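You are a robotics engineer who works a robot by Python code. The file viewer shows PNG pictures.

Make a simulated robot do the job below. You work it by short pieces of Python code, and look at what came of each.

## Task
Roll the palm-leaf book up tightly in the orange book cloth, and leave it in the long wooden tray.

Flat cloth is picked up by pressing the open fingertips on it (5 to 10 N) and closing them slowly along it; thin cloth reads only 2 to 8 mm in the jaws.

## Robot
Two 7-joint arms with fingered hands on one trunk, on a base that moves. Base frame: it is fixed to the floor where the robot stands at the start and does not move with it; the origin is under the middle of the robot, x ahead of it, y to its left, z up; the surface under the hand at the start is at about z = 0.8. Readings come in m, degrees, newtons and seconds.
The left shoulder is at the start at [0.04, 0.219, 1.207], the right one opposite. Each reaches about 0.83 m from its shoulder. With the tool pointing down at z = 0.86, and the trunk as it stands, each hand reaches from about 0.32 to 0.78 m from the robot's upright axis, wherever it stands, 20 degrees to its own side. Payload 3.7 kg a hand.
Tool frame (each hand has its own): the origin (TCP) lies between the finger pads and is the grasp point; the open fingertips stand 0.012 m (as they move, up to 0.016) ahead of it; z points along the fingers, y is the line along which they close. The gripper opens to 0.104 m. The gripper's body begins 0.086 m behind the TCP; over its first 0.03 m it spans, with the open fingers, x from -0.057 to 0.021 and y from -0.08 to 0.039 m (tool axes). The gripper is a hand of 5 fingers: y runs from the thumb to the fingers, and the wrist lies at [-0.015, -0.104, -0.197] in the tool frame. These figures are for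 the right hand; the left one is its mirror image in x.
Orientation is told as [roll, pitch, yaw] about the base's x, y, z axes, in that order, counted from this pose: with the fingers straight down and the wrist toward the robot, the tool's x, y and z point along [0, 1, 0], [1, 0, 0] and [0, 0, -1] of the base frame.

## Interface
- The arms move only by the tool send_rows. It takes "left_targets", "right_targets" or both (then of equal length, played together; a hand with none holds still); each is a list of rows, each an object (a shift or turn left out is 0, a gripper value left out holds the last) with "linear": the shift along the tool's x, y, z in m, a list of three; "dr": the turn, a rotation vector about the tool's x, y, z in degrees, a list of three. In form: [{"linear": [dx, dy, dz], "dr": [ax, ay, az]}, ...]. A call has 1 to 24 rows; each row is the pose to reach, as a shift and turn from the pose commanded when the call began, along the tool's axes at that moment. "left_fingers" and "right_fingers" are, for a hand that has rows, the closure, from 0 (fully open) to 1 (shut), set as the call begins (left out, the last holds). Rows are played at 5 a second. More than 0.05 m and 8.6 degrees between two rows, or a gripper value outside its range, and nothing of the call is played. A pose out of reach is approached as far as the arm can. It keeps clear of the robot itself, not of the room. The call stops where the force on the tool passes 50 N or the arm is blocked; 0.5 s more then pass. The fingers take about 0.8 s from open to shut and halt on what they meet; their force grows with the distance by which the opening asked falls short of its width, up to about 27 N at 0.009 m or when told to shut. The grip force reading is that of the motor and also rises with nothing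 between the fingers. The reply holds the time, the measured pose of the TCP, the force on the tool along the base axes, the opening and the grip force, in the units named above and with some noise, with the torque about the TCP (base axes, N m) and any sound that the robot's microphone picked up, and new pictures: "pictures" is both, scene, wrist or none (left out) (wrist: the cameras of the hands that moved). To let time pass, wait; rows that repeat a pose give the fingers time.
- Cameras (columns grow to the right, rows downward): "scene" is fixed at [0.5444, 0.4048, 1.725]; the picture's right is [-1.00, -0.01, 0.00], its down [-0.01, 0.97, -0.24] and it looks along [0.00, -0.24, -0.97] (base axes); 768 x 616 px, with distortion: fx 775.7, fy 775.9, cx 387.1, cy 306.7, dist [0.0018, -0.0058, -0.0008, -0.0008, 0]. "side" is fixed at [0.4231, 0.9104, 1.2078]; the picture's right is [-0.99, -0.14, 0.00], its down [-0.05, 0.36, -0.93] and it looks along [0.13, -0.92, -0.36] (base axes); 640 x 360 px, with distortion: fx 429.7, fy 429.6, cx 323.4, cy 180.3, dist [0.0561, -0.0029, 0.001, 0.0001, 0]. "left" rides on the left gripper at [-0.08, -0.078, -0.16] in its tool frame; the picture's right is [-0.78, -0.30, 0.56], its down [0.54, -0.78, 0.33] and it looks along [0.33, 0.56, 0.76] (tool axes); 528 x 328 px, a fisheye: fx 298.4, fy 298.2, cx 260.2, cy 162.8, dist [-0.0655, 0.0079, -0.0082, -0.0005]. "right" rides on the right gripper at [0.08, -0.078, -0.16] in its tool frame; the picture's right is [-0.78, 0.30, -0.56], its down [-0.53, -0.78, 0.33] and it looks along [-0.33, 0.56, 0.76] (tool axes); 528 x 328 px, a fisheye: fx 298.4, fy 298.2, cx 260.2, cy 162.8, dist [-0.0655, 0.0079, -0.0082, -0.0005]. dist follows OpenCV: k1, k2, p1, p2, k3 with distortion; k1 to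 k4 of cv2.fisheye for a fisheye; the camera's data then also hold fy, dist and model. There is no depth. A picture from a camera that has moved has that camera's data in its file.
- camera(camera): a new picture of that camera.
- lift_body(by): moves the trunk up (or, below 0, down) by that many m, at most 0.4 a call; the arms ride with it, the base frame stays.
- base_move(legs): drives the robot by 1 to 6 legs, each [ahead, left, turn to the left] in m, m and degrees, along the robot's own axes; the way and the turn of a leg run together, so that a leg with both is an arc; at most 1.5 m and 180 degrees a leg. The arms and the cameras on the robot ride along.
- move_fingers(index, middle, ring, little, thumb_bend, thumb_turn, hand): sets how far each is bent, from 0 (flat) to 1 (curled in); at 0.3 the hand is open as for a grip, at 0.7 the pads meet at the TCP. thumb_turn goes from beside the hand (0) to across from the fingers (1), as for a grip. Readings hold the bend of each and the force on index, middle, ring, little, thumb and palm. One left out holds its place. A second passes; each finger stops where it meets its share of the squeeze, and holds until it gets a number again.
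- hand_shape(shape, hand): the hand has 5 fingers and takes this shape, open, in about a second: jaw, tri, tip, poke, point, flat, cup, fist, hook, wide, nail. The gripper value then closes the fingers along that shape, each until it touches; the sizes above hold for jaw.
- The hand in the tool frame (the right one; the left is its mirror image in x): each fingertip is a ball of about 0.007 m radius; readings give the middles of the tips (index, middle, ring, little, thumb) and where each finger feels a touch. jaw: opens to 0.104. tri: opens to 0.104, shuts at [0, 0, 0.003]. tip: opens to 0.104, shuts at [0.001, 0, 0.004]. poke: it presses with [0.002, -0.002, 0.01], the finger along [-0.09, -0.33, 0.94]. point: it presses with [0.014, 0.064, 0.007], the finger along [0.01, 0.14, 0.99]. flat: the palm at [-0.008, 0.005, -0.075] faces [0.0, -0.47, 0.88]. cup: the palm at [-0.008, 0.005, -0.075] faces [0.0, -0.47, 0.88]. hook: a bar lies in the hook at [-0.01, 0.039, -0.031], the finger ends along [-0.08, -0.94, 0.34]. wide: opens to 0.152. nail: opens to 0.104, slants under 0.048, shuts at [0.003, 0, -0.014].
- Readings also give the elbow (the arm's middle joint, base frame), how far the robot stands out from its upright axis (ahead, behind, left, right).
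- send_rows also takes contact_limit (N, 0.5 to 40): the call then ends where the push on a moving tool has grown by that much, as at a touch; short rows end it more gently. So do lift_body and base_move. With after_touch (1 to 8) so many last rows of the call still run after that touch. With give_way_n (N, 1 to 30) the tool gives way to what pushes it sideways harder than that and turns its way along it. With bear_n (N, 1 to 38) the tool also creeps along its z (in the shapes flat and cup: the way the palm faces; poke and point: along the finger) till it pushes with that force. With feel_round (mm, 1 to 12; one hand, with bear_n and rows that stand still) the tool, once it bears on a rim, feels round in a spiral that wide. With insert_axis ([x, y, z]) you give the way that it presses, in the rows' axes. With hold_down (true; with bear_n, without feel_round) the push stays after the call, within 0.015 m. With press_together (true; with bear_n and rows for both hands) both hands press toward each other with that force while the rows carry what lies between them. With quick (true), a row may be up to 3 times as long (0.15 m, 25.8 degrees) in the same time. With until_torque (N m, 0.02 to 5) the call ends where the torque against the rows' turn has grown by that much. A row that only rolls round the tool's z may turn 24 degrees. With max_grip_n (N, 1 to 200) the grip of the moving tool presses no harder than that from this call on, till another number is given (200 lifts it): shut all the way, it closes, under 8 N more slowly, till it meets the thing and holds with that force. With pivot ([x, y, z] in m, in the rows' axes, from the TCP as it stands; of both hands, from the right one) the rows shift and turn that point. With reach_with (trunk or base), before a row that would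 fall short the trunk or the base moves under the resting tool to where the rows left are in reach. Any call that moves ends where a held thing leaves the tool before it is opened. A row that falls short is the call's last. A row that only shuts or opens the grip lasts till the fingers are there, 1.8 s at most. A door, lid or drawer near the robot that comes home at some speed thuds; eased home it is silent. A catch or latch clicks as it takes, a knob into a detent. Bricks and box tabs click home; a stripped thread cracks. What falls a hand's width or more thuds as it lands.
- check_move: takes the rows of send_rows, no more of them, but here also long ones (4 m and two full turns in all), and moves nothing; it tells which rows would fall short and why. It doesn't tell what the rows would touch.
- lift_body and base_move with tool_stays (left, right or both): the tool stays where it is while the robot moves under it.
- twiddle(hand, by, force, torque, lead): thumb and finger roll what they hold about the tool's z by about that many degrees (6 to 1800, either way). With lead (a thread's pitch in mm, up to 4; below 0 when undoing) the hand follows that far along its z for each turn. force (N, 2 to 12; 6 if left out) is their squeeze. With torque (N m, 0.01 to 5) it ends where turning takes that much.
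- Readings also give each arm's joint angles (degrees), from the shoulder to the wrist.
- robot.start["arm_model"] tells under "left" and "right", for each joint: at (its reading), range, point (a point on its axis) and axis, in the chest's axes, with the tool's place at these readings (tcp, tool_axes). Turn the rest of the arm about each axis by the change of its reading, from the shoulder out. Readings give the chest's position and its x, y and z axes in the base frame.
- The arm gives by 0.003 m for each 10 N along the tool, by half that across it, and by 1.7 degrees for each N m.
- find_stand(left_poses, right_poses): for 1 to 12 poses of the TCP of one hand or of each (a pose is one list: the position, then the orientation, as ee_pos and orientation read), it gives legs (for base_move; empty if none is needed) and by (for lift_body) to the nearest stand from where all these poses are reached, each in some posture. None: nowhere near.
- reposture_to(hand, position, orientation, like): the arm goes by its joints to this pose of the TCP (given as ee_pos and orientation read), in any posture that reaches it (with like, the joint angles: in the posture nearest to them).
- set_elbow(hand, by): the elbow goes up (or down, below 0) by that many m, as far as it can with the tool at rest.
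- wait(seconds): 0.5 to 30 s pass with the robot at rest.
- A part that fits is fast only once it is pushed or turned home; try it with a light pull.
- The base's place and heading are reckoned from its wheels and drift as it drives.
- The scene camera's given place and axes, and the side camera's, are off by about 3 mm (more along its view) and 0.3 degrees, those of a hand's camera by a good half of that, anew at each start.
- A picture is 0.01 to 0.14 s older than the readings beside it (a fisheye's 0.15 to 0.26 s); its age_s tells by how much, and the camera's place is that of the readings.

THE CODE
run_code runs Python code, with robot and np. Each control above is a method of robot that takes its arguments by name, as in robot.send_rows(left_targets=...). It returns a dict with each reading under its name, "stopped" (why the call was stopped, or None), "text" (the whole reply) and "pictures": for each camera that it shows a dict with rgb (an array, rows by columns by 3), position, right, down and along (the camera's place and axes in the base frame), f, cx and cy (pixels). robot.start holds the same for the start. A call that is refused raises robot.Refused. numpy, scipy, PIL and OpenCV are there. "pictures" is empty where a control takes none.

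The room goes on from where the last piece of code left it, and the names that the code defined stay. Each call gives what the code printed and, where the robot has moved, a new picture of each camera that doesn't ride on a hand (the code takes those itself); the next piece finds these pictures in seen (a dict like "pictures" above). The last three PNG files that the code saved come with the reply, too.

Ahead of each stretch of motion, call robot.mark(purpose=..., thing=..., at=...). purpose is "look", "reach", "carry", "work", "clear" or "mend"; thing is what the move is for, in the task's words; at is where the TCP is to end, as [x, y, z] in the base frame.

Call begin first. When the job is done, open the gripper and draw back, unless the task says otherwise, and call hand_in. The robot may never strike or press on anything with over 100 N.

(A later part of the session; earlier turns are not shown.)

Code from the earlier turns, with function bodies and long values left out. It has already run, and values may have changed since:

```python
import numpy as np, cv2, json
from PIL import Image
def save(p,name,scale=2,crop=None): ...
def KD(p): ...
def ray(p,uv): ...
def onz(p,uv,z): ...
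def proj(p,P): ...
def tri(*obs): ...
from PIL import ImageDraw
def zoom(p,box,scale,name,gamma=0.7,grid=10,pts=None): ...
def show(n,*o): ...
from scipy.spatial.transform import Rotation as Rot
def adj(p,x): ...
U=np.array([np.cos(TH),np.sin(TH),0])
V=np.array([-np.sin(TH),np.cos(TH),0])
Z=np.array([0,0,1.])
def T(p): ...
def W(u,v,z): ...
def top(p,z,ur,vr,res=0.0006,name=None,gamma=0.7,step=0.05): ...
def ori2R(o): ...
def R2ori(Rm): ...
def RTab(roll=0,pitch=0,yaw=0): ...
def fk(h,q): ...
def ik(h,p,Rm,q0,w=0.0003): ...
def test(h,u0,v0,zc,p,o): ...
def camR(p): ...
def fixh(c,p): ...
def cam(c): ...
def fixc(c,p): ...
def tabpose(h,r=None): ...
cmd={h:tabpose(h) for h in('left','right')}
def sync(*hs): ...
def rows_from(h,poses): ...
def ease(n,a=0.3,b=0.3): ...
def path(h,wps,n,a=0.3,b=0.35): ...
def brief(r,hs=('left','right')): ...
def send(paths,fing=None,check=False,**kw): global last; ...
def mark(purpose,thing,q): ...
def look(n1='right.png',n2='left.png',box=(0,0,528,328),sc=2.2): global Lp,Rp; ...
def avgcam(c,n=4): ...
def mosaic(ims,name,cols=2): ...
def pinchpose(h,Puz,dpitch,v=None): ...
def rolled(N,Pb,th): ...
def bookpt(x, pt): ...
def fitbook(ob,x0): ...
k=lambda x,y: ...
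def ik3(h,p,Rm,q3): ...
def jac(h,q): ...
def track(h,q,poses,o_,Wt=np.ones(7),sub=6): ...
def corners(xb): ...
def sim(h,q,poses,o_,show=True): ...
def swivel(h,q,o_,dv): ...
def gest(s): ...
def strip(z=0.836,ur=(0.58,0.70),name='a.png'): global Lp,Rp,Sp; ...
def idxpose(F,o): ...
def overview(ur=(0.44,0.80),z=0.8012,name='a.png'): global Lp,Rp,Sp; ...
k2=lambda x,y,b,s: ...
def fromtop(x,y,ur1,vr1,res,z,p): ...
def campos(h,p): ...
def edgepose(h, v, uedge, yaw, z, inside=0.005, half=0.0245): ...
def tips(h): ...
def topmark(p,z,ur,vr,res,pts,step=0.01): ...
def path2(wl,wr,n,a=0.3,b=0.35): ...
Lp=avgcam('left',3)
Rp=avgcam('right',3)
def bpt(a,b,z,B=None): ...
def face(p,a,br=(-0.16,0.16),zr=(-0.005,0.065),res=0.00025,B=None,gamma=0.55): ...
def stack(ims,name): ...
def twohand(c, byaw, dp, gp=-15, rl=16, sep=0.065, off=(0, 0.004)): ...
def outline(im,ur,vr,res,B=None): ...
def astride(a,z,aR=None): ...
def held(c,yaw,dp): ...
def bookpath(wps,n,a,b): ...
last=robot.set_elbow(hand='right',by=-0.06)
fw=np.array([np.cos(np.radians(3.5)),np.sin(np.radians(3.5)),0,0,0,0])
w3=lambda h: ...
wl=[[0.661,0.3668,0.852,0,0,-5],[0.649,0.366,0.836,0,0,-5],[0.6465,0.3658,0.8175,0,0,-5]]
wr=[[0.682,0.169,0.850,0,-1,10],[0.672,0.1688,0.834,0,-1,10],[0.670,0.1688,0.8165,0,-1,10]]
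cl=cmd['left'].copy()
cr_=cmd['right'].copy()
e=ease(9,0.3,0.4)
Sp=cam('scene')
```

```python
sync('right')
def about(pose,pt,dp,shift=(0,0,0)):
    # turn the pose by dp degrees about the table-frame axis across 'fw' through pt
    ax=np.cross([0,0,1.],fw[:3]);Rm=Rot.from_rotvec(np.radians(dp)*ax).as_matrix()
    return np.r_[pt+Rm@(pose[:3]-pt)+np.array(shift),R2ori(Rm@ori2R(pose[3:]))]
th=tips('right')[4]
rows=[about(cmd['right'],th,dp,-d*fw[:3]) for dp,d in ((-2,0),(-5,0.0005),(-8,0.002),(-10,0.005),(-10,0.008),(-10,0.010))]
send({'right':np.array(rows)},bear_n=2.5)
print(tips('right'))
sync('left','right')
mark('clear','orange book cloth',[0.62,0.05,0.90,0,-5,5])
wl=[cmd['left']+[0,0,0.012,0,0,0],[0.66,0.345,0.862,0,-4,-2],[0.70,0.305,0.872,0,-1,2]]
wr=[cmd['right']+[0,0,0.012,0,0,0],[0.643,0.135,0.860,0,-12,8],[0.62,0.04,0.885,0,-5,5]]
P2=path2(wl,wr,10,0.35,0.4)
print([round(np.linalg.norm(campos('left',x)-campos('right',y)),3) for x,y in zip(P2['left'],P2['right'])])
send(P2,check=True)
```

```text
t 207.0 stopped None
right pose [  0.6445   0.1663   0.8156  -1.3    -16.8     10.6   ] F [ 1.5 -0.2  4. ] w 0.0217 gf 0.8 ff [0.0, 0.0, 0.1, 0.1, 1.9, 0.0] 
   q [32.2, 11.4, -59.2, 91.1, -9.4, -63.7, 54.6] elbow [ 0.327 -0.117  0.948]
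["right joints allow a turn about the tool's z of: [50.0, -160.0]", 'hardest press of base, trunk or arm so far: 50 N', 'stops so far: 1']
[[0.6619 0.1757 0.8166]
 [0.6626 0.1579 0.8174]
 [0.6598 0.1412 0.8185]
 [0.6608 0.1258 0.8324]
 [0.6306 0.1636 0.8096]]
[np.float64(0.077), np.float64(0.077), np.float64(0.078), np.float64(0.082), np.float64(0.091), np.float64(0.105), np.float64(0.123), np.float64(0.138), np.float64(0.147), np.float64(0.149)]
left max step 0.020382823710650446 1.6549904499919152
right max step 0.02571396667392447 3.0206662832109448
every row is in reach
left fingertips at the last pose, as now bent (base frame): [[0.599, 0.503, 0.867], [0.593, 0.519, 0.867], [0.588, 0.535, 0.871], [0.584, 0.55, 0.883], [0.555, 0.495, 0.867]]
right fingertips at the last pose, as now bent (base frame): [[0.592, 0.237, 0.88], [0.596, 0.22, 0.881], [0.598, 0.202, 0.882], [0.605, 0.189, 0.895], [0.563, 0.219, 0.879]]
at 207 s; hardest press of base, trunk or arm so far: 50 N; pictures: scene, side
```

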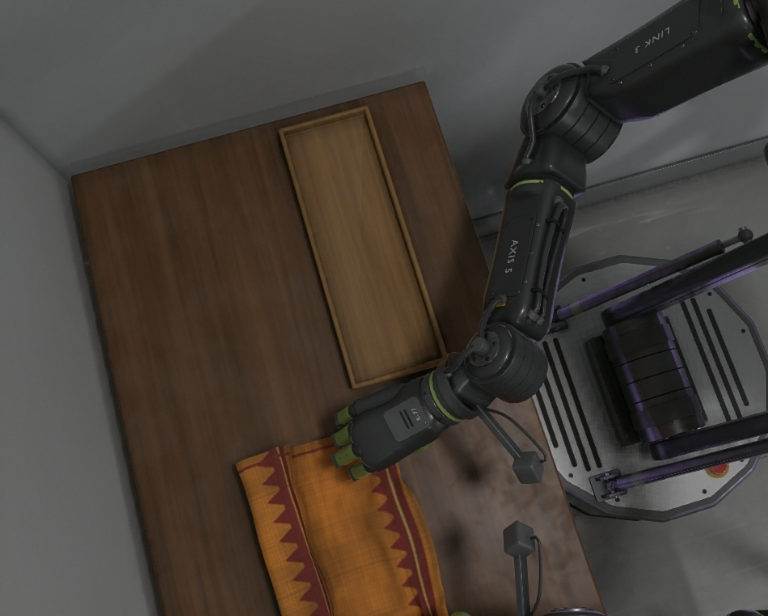

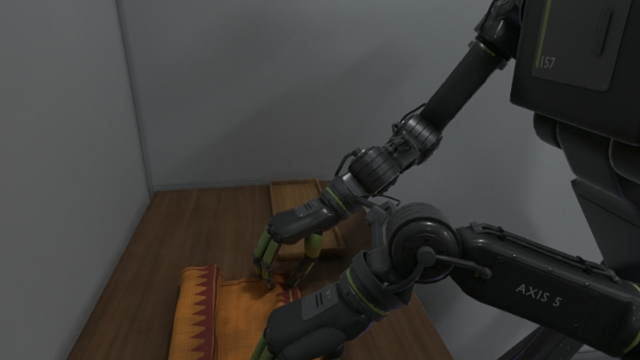

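```python
wl=[cmd['left']+[0,0,0.012,0,0,0],[0.665,0.343,0.860,0,-4,-2],[0.725,0.285,0.868,0,-1,1.5],[0.762,0.254,0.862,0,0,2.5]]
wr=[cmd['right']+[0,0,0.012,0,0,0],[0.640,0.135,0.858,0,-12,12],[0.622,0.075,0.878,0,-7,17],[0.605,0.035,0.885,0,-5,20]]
P2=path2(wl,wr,13,0.35,0.4)
print([round(np.linalg.norm(campos('left',x)-campos('right',y)),3) for x,y in zip(P2['left'],P2['right'])])
o_=T(last['chest position'])
print(track('left',last['left_joint angles'],P2['left'],o_)[-1],track('right',last['right_joint angles'],P2['right'],o_)[-1])
mark('reach','palm-leaf book',wl[-1])
send({h:P2[h][:4] for h in P2}) if False else None
# first rise clear with the present opening, then open on the way
send(P2,check=True)
```

```text
[np.float64(0.077), np.float64(0.077), np.float64(0.079), np.float64(0.087), np.float64(0.098), np.float64(0.112), np.float64(0.13), np.float64(0.151), np.float64(0.173), np.float64(0.193), np.float64(0.208), np.float64(0.215), np.float64(0.217)]
(array([ 44.3696,   0.4287, -23.2071,  64.6408,   2.1529, -71.9052,  24.3703]), array([0.388 , 0.3644, 0.9978])) (array([ 35.6457,  36.1162, -48.3638, 112.3633,  28.0473, -71.2389,  35.0836]), array([ 0.3183, -0.2433,  1.0025]))
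left max step 0.023656659709792582 1.6208716047073364
right max step 0.020236801373897145 2.5290312989701462
every row is in reach
left fingertips at the last pose, as now bent (base frame): [[0.673, 0.473, 0.857], [0.667, 0.489, 0.857], [0.662, 0.505, 0.861], [0.659, 0.52, 0.873], [0.63, 0.464, 0.858]]
right fingertips at the last pose, as now bent (base frame): [[0.575, 0.231, 0.88], [0.584, 0.216, 0.881], [0.59, 0.199, 0.882], [0.6, 0.188, 0.895], [0.553, 0.206, 0.879]]
at 207 s; hardest press of base, trunk or arm so far: 50 N; pictures: scene, side
```

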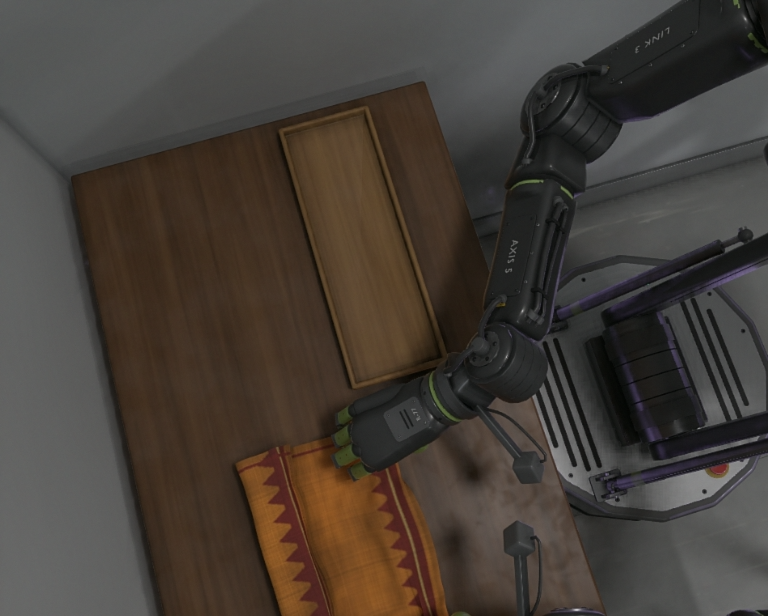

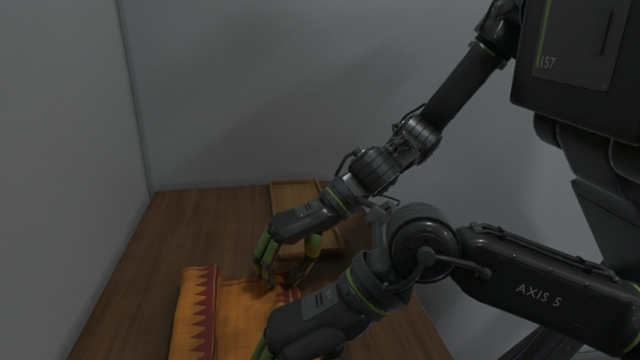

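```python
send(path2([cmd['left']+[0.002,-0.001,0.022,0,0,0]],[cmd['right']+[0,-0.001,0.022,0,0,0]],3,0.5,0.3))
wl=[[0.670,0.340,0.862,0,-4,-2],[0.725,0.285,0.868,0,-1,1.5],[0.763,0.254,0.862,0,0,2.5]]
wr=[[0.640,0.140,0.862,0,-13,9],[0.626,0.095,0.880,0,-9,7],[0.615,0.065,0.885,0,-8,5]]
P2=path2(wl,wr,11,0.25,0.4)
print([round(np.linalg.norm(campos('left',x)-campos('right',y)),3) for x,y in zip(P2['left'],P2['right'])])
o_=T(last['chest position'])
er=track('right',last['right_joint angles'],P2['right'],o_)[-1];print(er)
if er[1][1]>-0.2:
    send(P2,{'left':0.34})
    look();Sp=cam('scene');top(Sp,0.8013,(0.58,0.84),(0.08,0.42),0.0003,'a.png',step=0.02,gamma=0.6)
```

```text
t 208.1 stopped stopped in row 3 (right hand): the held thing left the tool; the commanded pose is now the measured one
left pose [ 0.6437  0.3645  0.8268 -0.1    -5.9    -4.5   ] F [ 0.3 -0.3 -0.4] w 0.0298 gf 0.0 ff [0.1, 0.0, 0.0, 0.0, 0.0, 0.1] 
   q [15.0, 20.6, -14.7, 102.4, 13.9, -69.0, 15.2] elbow [0.253 0.477 0.926]
right pose [  0.6439   0.1653   0.8257  -1.4    -16.7     10.7   ] F [-0.5  0.3 -0.5] w 0.0291 gf 0.0 ff [0.0, 0.0, 0.0, 0.0, 0.0, 0.0] 
   q [32.4, 11.6, -58.7, 92.8, -8.6, -65.5, 53.5] elbow [ 0.326 -0.116  0.951]
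["left joints allow a turn about the tool's z of: [190.0, -100.0]", "right joints allow a turn about the tool's z of: [50.0, -170.0]", 'hardest press of base, trunk or arm so far: 50 N', 'stops so far: 1', 'stopped in row 3 (right hand): the held thing left the tool; the commanded pose is now the measured one']
[np.float64(0.079), np.float64(0.08), np.float64(0.084), np.float64(0.091), np.float64(0.103), np.float64(0.119), np.float64(0.138), np.float64(0.158), np.float64(0.173), np.float64(0.181), np.float64(0.183)]
(array([ 33.1908,  24.9818, -48.5706, 111.201 ,   9.2172, -81.9988,  48.2792]), array([ 0.3256, -0.1885,  0.9716]))
t 211.4 stopped None
left pose [0.7629 0.256  0.8612 0.1    0.     2.2   ] F [ 0.1  0.6 -0.1] w 0.0682 gf 0.1 ff [0.1, 0.0, 0.0, 0.0, 0.1, 0.0] 
   q [46.5, 6.5, -32.8, 66.5, 9.5, -72.2, 30.9] elbow [0.399 0.392 1.007]
right pose [ 0.6139  0.0655  0.883  -0.1    -8.      4.9   ] F [-0.1  0.7 -0.4] w 0.03 gf 0.0 ff [0.0, 0.0, 0.0, 0.1, 0.1, 0.0] 
   q [33.3, 24.6, -49.1, 111.6, 8.9, -82.1, 48.5] elbow [ 0.322 -0.186  0.97 ]
["left joints allow a turn about the tool's z of: [70.0, -60.0]", "right joints allow a turn about the tool's z of: [70.0, -220.0]", 'hardest press of base, trunk or arm so far: 50 N', 'stops so far: 1']
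at 211 s; hardest press of base, trunk or arm so far: 50 N; pictures: scene, side, right.png, left.png, a.png
```

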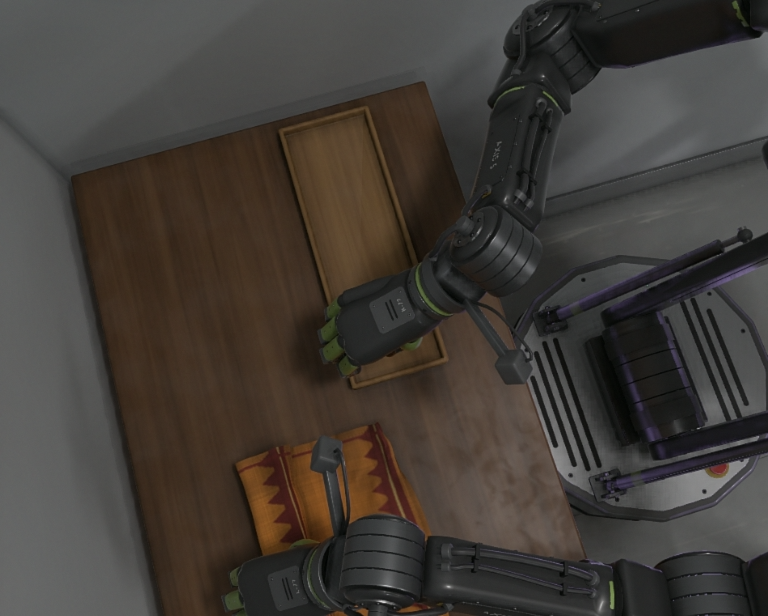

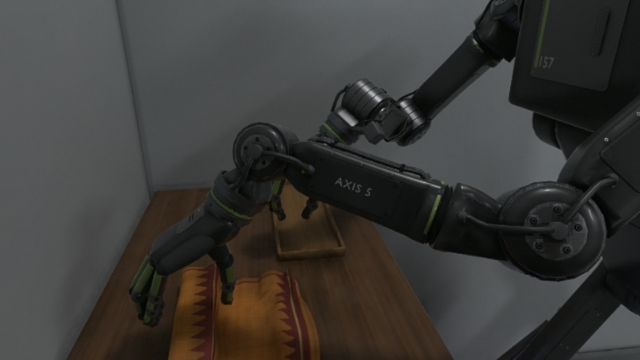

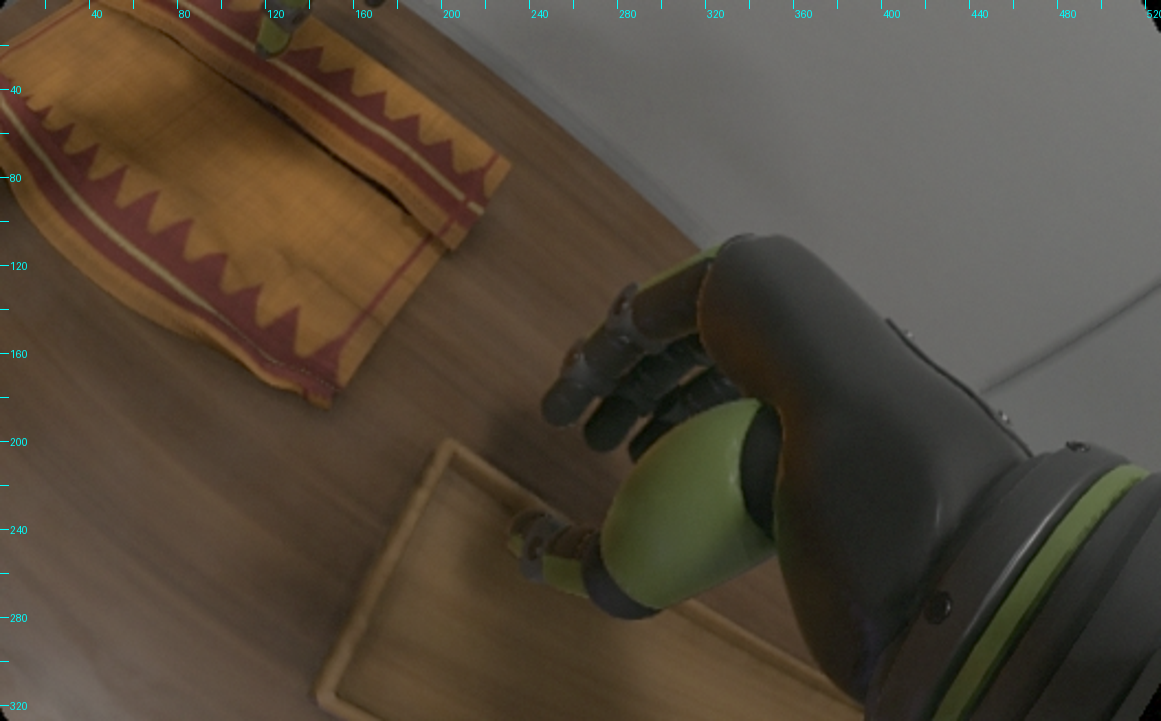

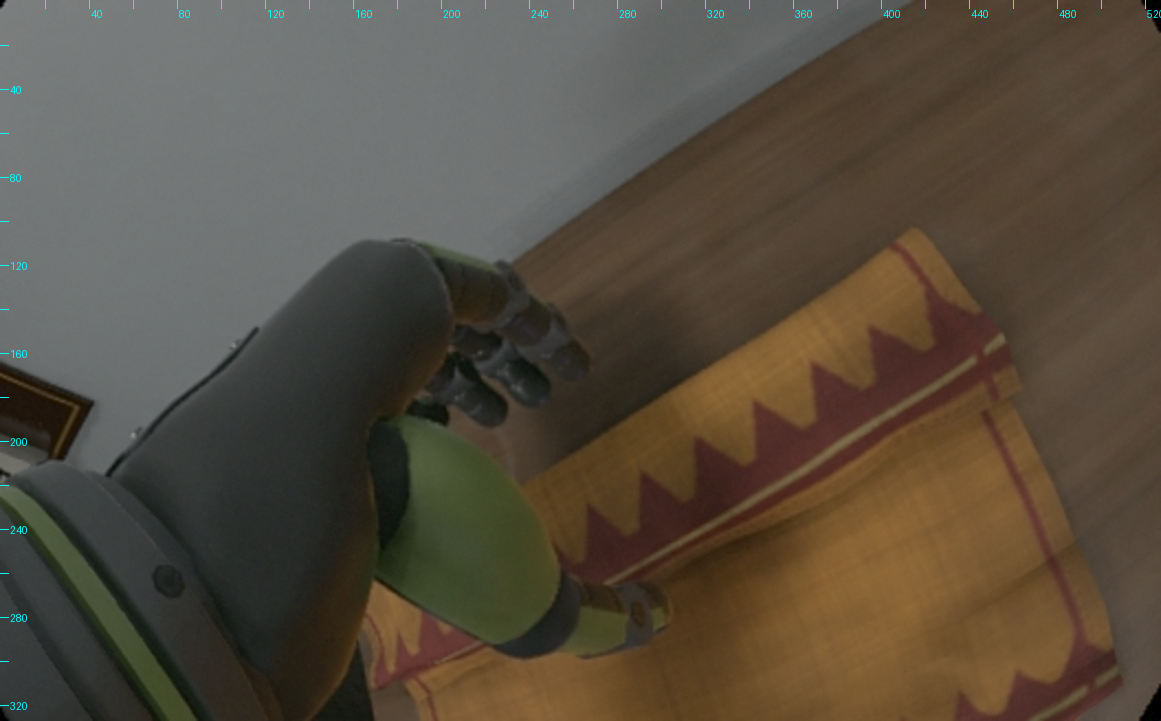

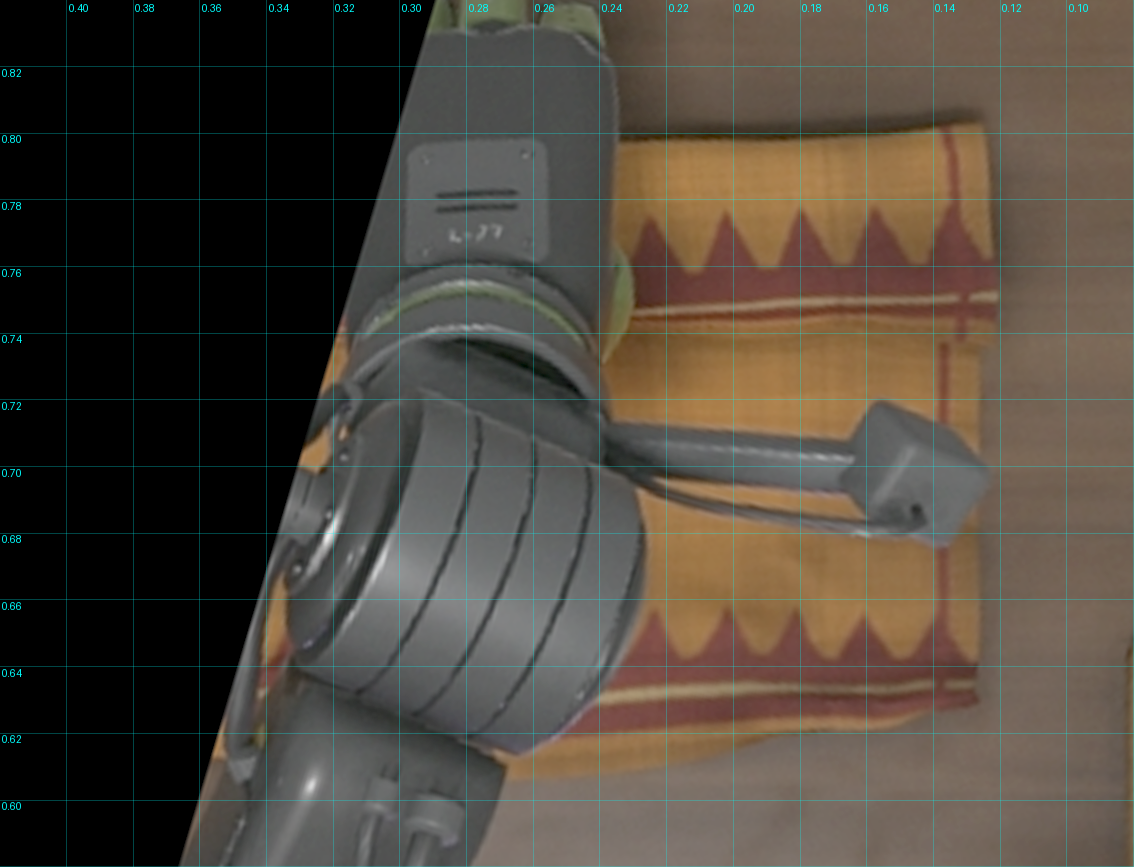

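```python
Dp=avgcam('side',3)
def sideplane(p,v,ur,zr,res=0.0002,gamma=0.5,yaw=0,u0=0.76):
    us=np.arange(ur[1],ur[0],-res);zs=np.arange(zr[1],zr[0],-res);uu,zz=np.meshgrid(us,zs)
    PP=uu[...,None]*U+(v+(uu-u0)*np.tan(np.radians(yaw)))[...,None]*V+zz[...,None]*Z
    uv=proj(p,PP.reshape(-1,3)).reshape(*uu.shape,2).astype(np.float32)
    im=cv2.remap(np.asarray(p['rgb']),uv[...,0],uv[...,1],cv2.INTER_CUBIC)
    im=Image.fromarray(((im/255.)**gamma*255).astype(np.uint8));d=ImageDraw.Draw(im,'RGBA')
    for u in np.arange(np.ceil(ur[0]/.01)*.01,ur[1],.01):
        x=(ur[1]-u)/res;d.line([(x,0),(x,im.height)],fill=(0,255,255,60));d.text((x+2,2),'%.2f'%u,fill=(0,255,255,255))
    for z in np.arange(np.ceil(zr[0]/.01)*.01,zr[1],.01):
        y=(zr[1]-z)/res;d.line([(0,y),(im.width,y)],fill=(0,255,255,60));d.text((2,y),'%.2f'%z,fill=(0,255,255,255))
    return im
im=sideplane(Dp,0.256,(0.62,0.85),(0.80,1.0));d=ImageDraw.Draw(im)
for t in tips('left'): x=(0.85-t[0])/0.0002;y=(1.0-t[2])/0.0002;d.ellipse([x-35,y-35,x+35,y+35],outline=(0,255,0))
im.save('a.png');print(tips('left'),last['left_bend'])
BK=dict(c=np.array([0.767,0.262,0.8015]),yaw=2.5)
ur=(0.71,0.83);vr=(0.10,0.42)
stack([outline(topmark(p,0.8355,ur,vr,0.00025,[]),ur,vr,0.00025) for p in (Sp,Lp,Rp)],'b.png')
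```

```text
[[0.8037 0.2519 0.857 ]
 [0.8038 0.268  0.8578]
 [0.8041 0.286  0.8607]
 [0.8046 0.3013 0.8742]
 [0.7205 0.2543 0.8578]] [0.44, 0.44, 0.44, 0.44, 0.44, 0.99]
at 211 s; hardest press of base, trunk or arm so far: 50 N; pictures: a.png, b.png
```

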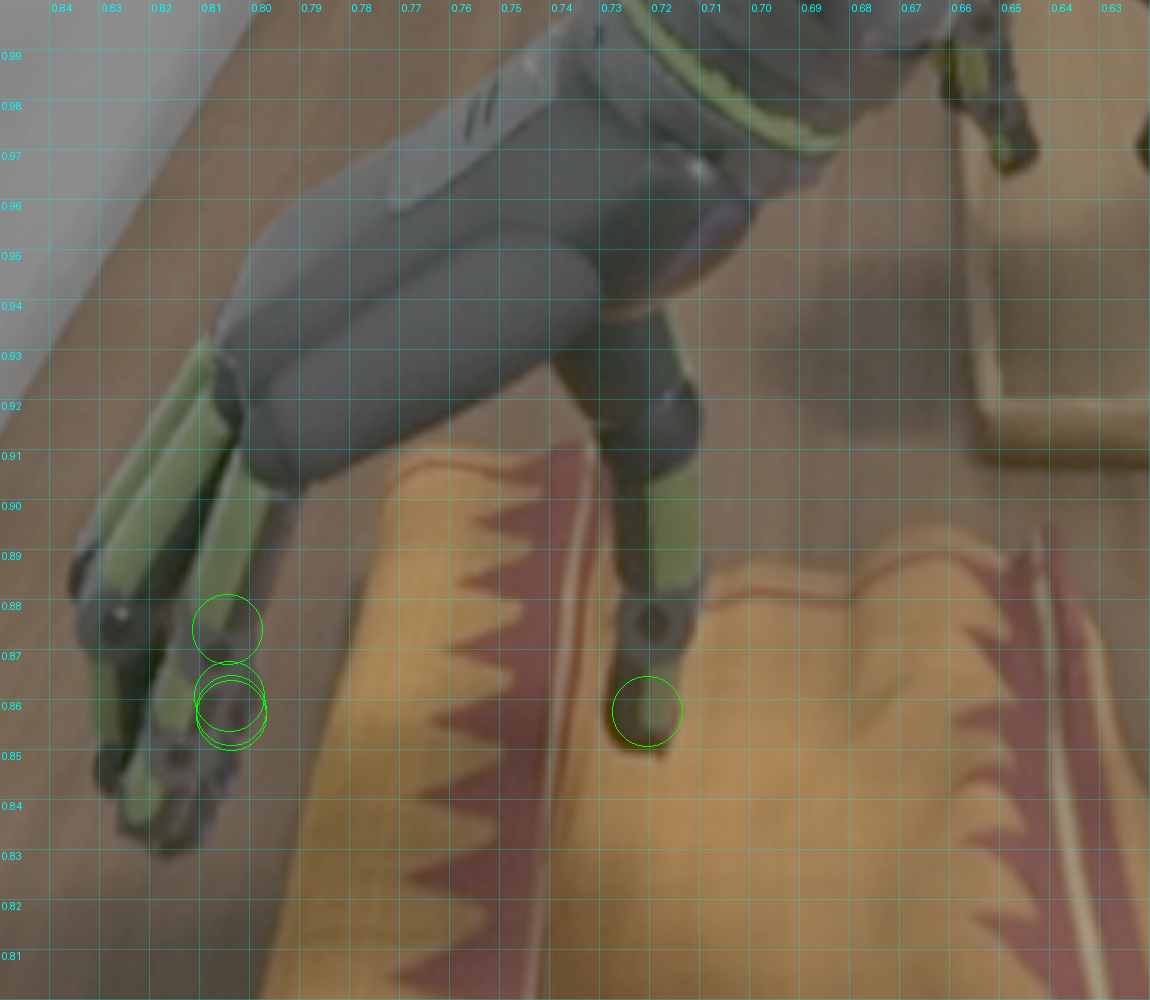

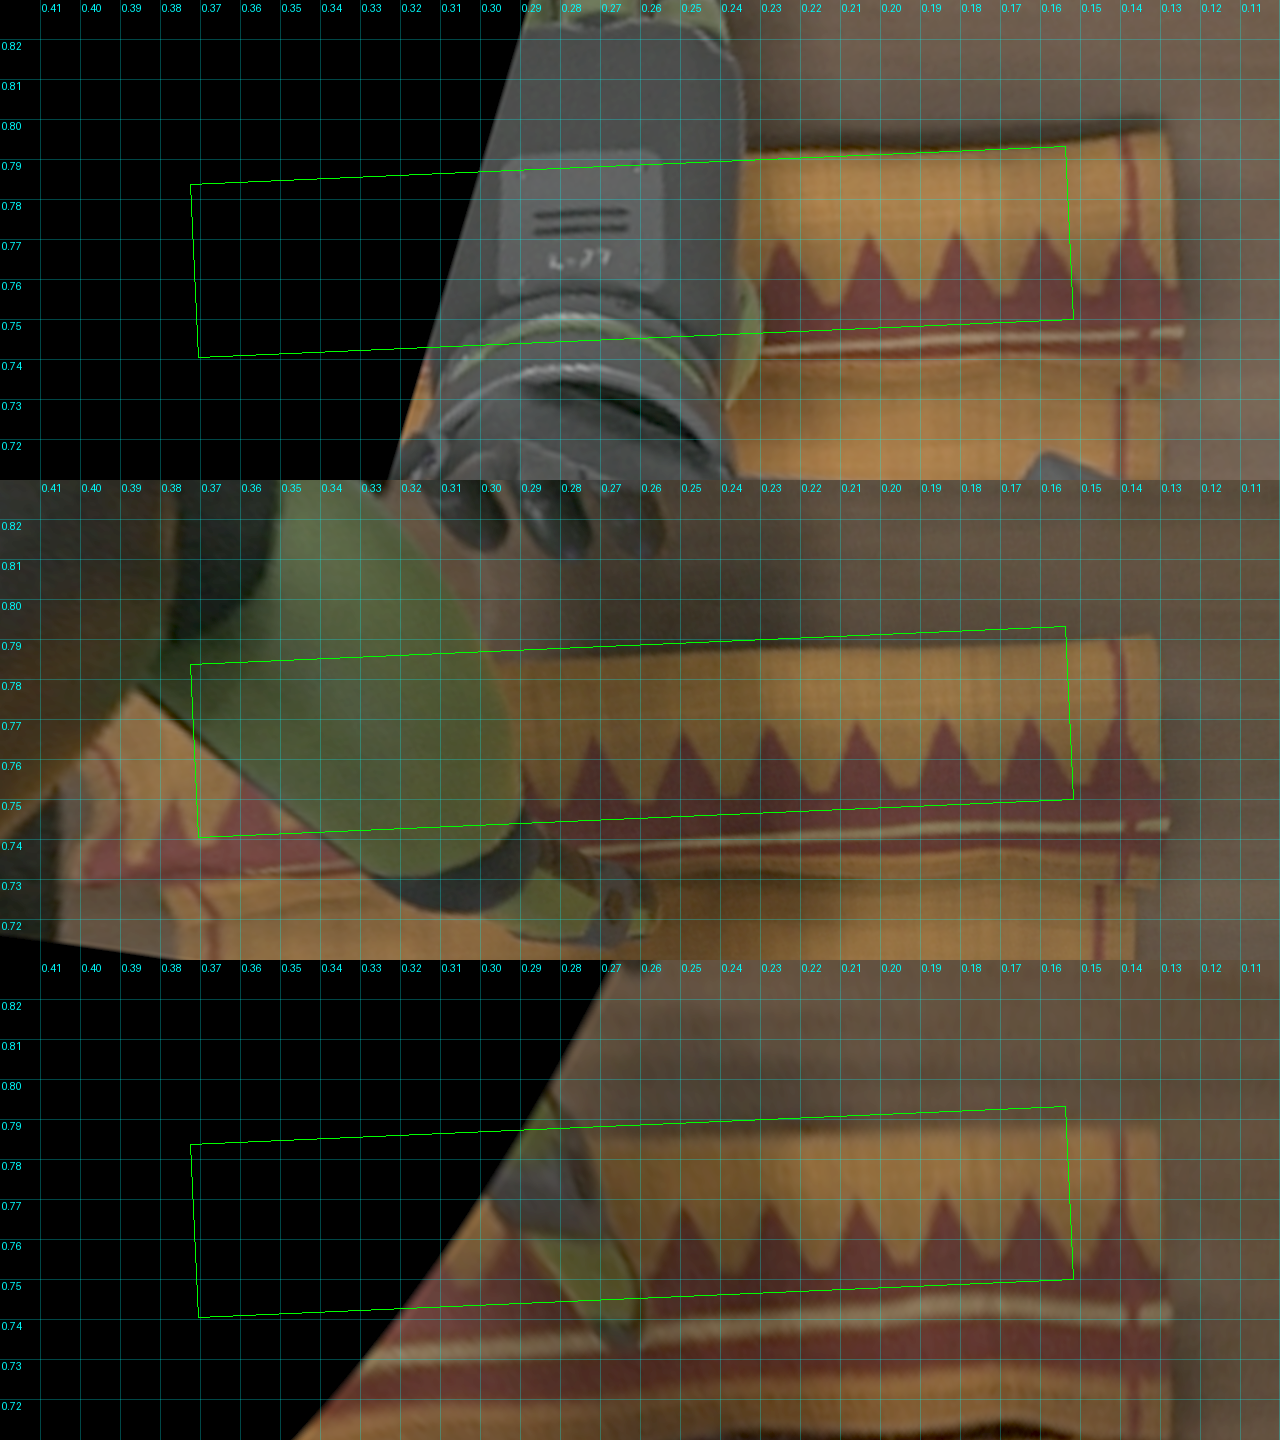

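```python
sync('left')
G1=np.array([0.7645,0.2555,0.8262,0,0,2.4])
send({'left':path('left',[G1],5,0.3,0.5)})
send({'left':np.array([G1]*3)},{'left':0.63},max_grip_n=9)
print(tips('left'),last['left_fingertips'],last['left_bend'])
look();zoom(cam('side'),(110,220,330,360),5,'c.png',0.5)
```

```text
t 212.7 stopped None
left pose [0.763  0.2541 0.8266 0.2    0.1    2.7   ] F [-0.1  0.7 -0.3] w 0.0682 gf 0.0 ff [0.0, 0.0, 0.0, 0.1, 0.1, 0.1] 
   q [45.1, 5.5, -33.2, 61.6, 7.9, -66.7, 31.8] elbow [0.392 0.383 1.   ]
["left joints allow a turn about the tool's z of: [70.0, -50.0]", 'hardest press of base, trunk or arm so far: 50 N', 'stops so far: 1']
t 214.2 stopped None
left pose [0.7633 0.2539 0.827  0.1    0.     2.6   ] F [ 0.4  1.  -0.1] w 0.0421 gf 8.9 ff [0.2, 0.1, 0.0, 0.0, 0.7, 0.0] 
   q [45.1, 5.5, -33.2, 61.6, 7.9, -66.6, 31.7] elbow [0.392 0.387 1.001]
["left joints allow a turn about the tool's z of: [70.0, -50.0]", 'hardest press of base, trunk or arm so far: 50 N', 'stops so far: 1']
[[0.7899 0.2494 0.8232]
 [0.7894 0.2657 0.8243]
 [0.7885 0.2838 0.8265]
 [0.7844 0.2965 0.8389]
 [0.7301 0.251  0.824 ]] [[-0.0057, 0.0264, 0.0038], [0.0106, 0.0266, 0.0027], [0.0287, 0.0265, 0.0006], [0.0416, 0.023, -0.0118], [-0.0014, -0.0333, 0.003]] [0.55, 0.55, 0.55, 0.59, 0.52, 1.0]
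at 214 s; hardest press of base, trunk or arm so far: 50 N; pictures: scene, side, right.png, left.png, c.png
```

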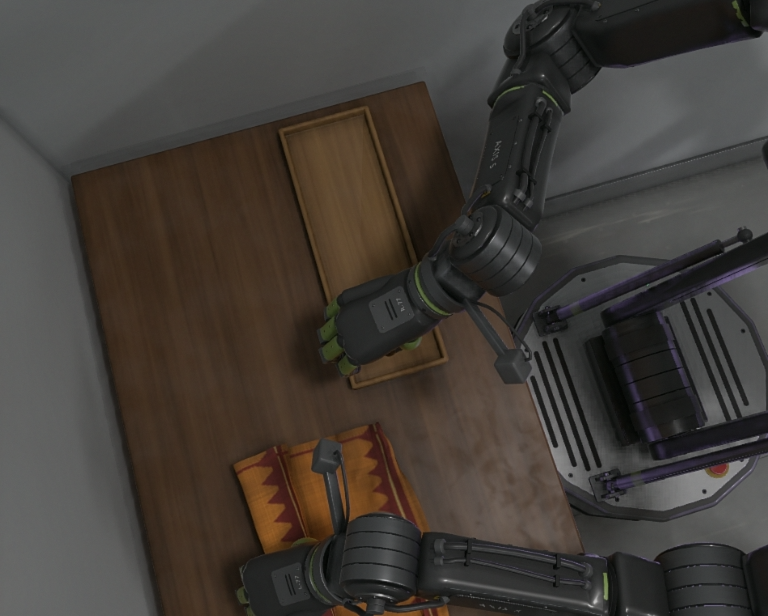

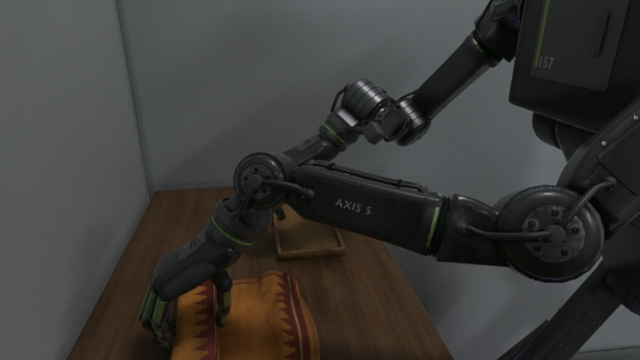

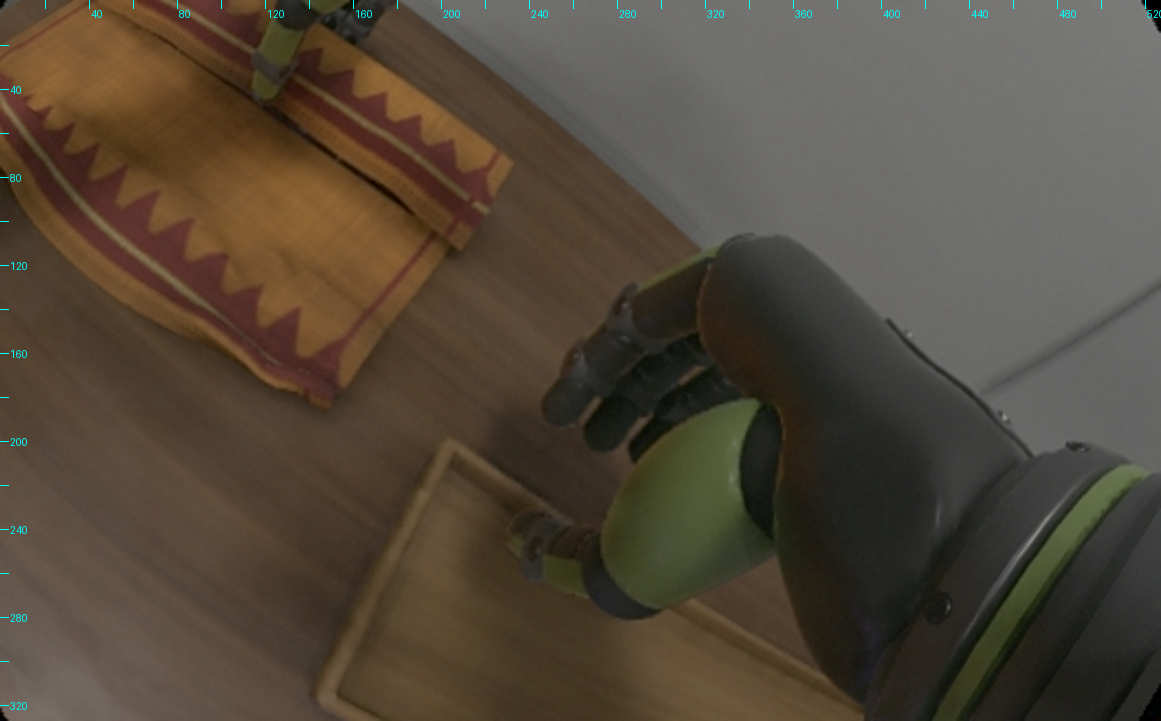

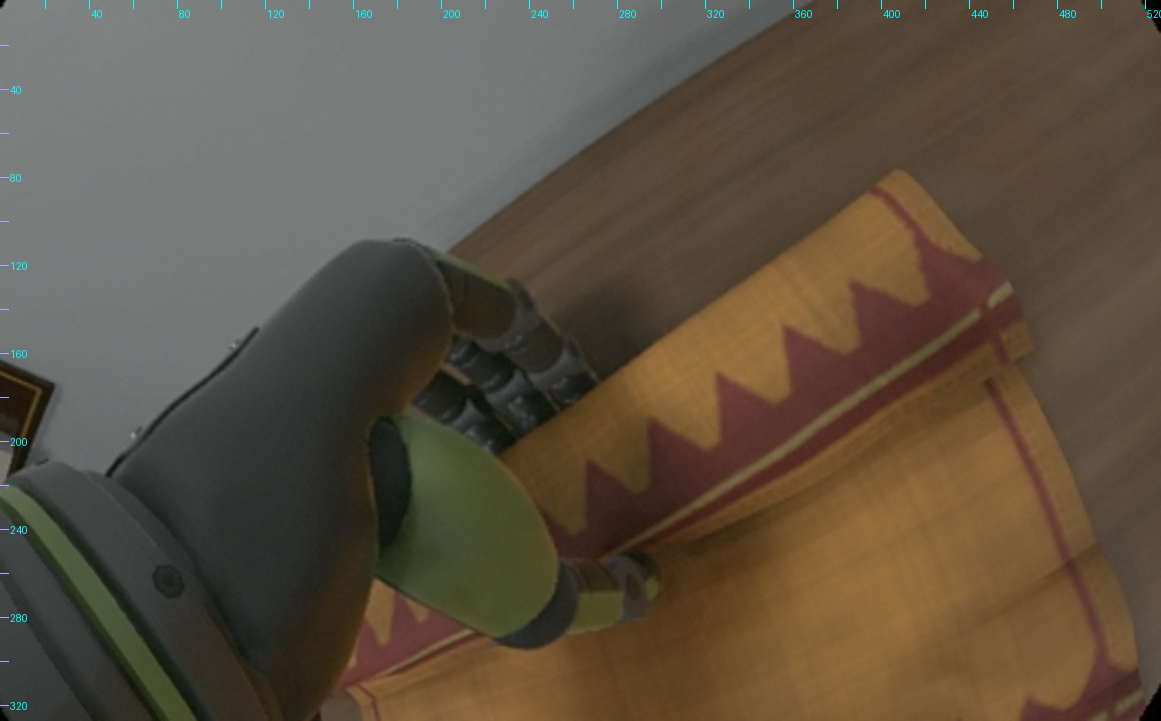

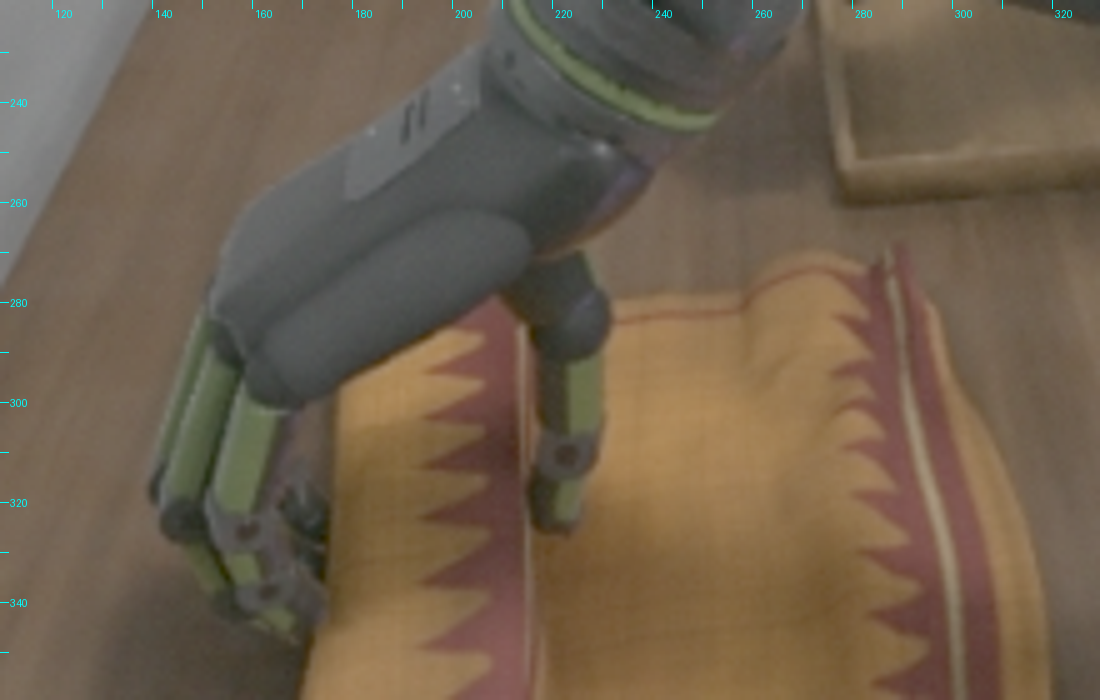

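```python
sync('left')
fw=np.array([np.cos(np.radians(2.8)),np.sin(np.radians(2.8)),0,0,0,0])
PV=np.array([0.7385,0.254,0.8015]);G1=cmd['left'].copy()
e=ease(9,0.35,0.35)
rows=np.array([about(G1,PV,-40*t,(0,0,0.0008*min(1,3*t))) for t in e])
o_=T(last['chest position']);print(track('left',last['left_joint angles'],rows,o_)[-1])
mark('work','palm-leaf book',rows[-1])
send({'left':rows})
print(tips('left'),last['left_fingertips'],last['left_bend'])
look();zoom(cam('side'),(110,220,330,360),5,'c.png',0.5)
```

```text
(array([ 20.2031,   8.3211, -33.248 ,  81.0791, -44.8756, -37.5162,  65.292 ]), array([0.2791, 0.4036, 0.921 ]))
t 216.6 stopped None
left pose [  0.7422   0.2532   0.8375   0.2    -40.3      2.5   ] F [ 0.4  0.5 -1.1] w 0.0411 gf 8.0 ff [0.1, 0.1, 0.0, 0.0, 0.5, 0.0] 
   q [22.2, 11.6, -37.9, 81.6, -44.5, -40.6, 70.0] elbow [0.287 0.419 0.925]
["left joints allow a turn about the tool's z of: [340.0, -40.0]", 'hardest press of base, trunk or arm so far: 50 N', 'stops so far: 1']
[[0.765  0.2485 0.8517]
 [0.7637 0.2648 0.8527]
 [0.7608 0.2815 0.8548]
 [0.7498 0.2958 0.8612]
 [0.7188 0.2508 0.8137]] [[-0.0057, 0.0264, 0.0038], [0.0106, 0.0266, 0.0027], [0.0274, 0.0263, -0.0003], [0.0422, 0.0225, -0.0118], [-0.0014, -0.0333, 0.003]] [0.55, 0.55, 0.56, 0.6, 0.53, 1.0]
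at 218 s; hardest press of base, trunk or arm so far: 50 N; pictures: scene, side, right.png, left.png, c.png
```

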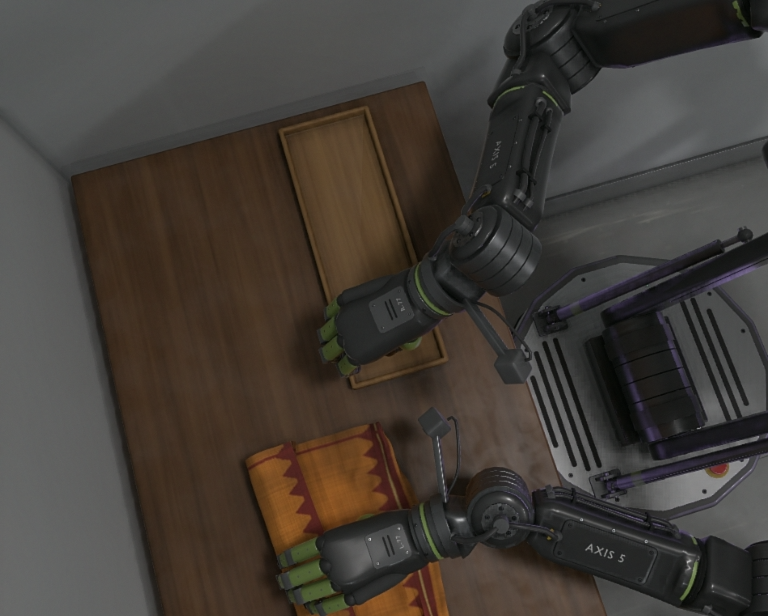

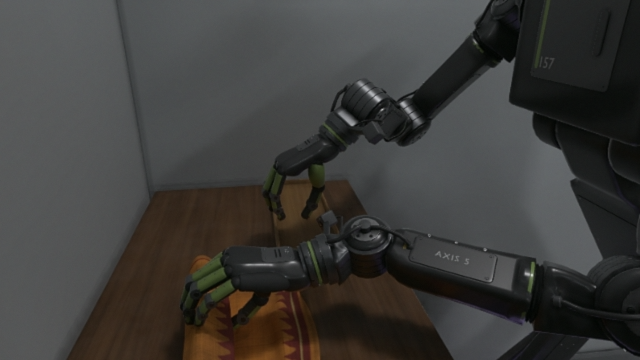

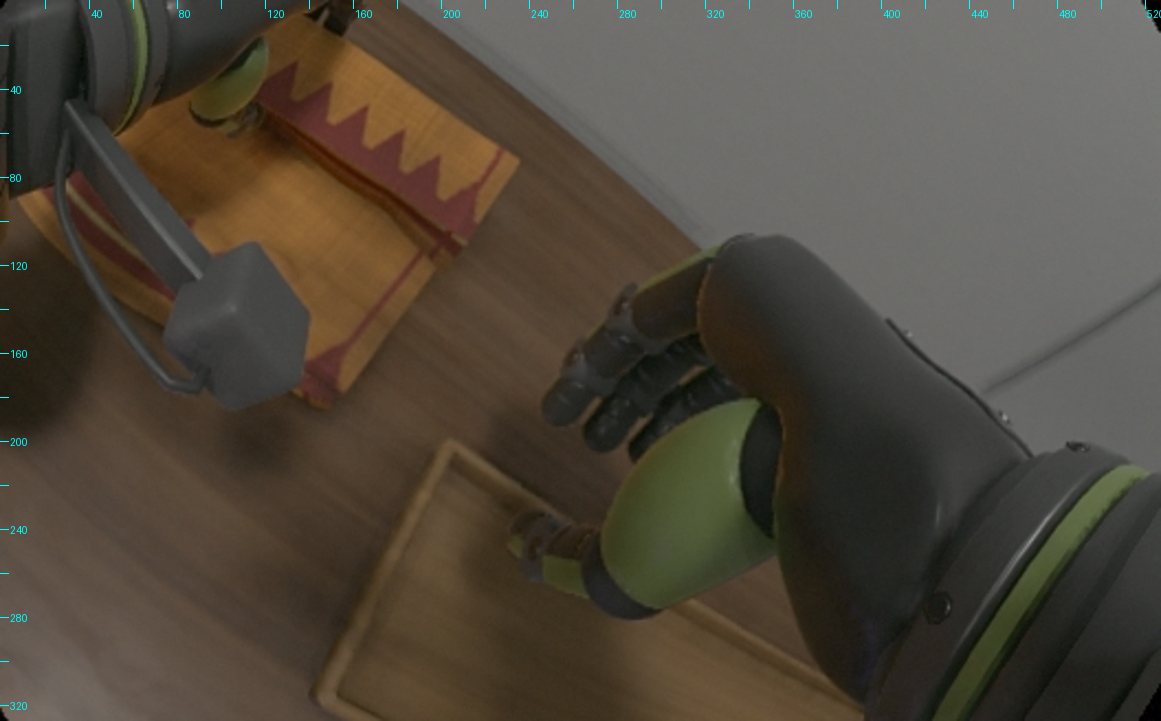

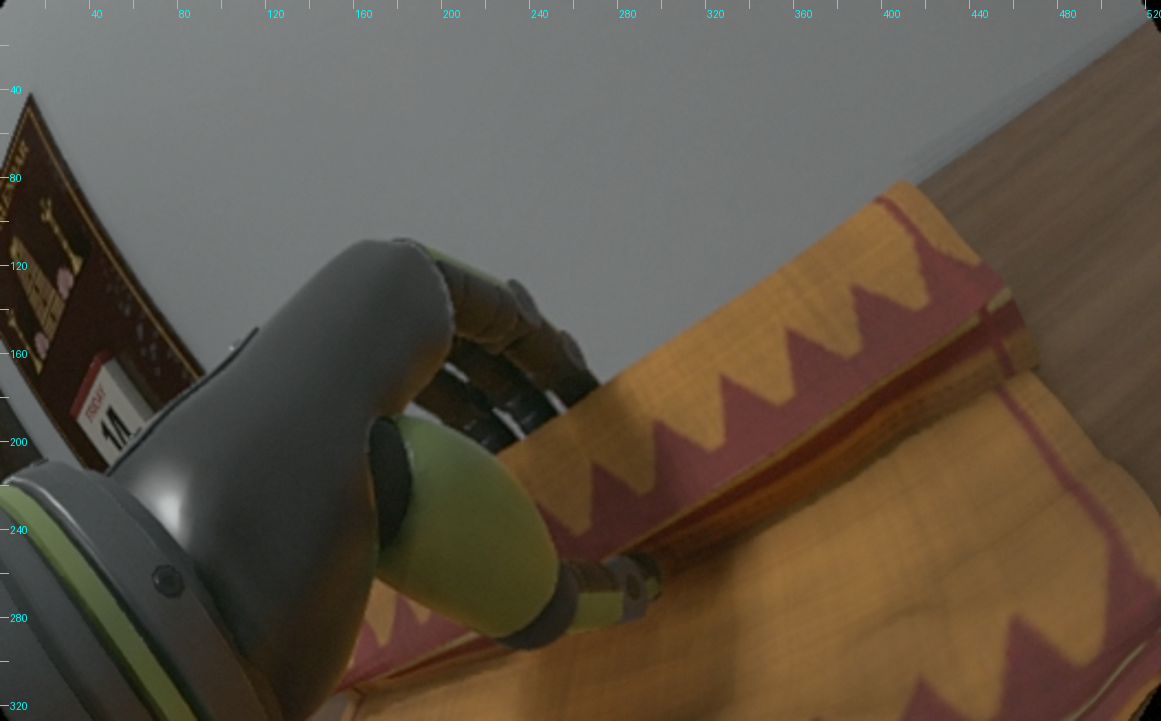

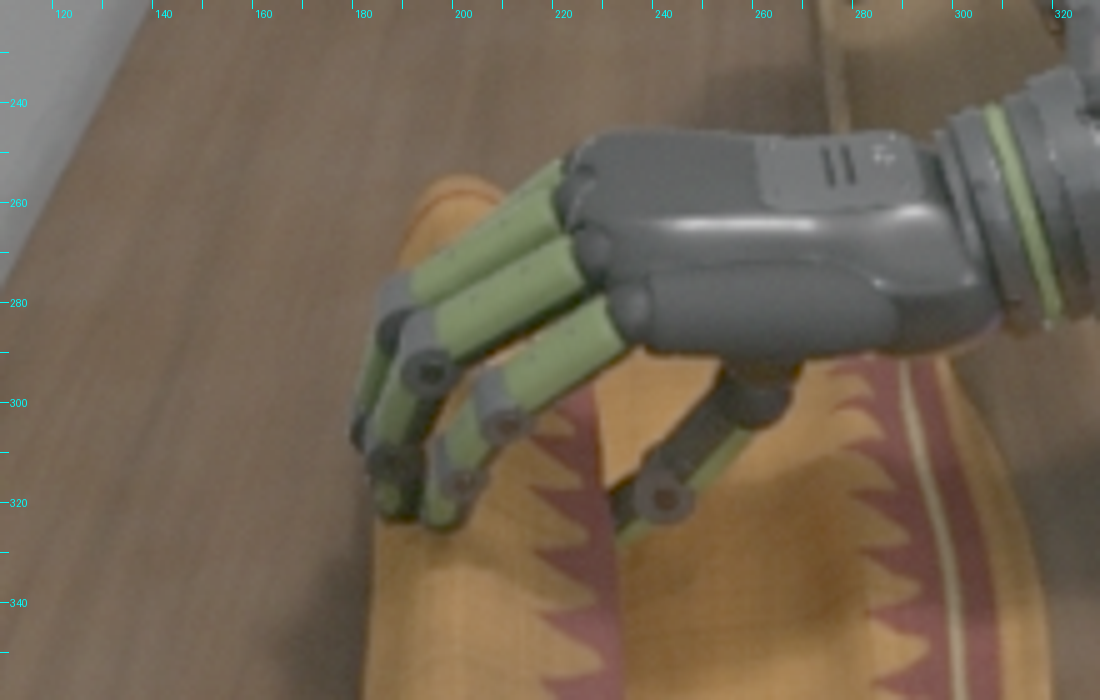

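```python
last=robot.move_fingers(thumb_bend=0.47,hand='left');brief(last,['left']);print(tips('left'),last['left_bend'])
look();zoom(cam('side'),(110,220,330,360),5,'c.png',0.5)
```

```text
t 218.7 stopped None
left pose [  0.7425   0.2527   0.8369   0.1    -40.3      2.6   ] F [ 1.  -0.4  1.7] w 0.0465 gf 0.1 ff [0.1, 0.1, 0.0, 0.1, 0.0, 0.1] 
   q [22.2, 11.6, -37.8, 81.7, -44.3, -40.7, 69.9] elbow [0.29  0.42  0.925]
['hardest press of base, trunk or arm so far: 50 N', 'stops so far: 1']
[[0.7617 0.248  0.8482]
 [0.761  0.2649 0.8484]
 [0.76   0.2805 0.8531]
 [0.75   0.2953 0.8605]
 [0.7141 0.2536 0.8087]] [0.58, 0.59, 0.57, 0.61, 0.47, 1.0]
at 219 s; hardest press of base, trunk or arm so far: 50 N; pictures: scene, side, right.png, left.png, c.png
```

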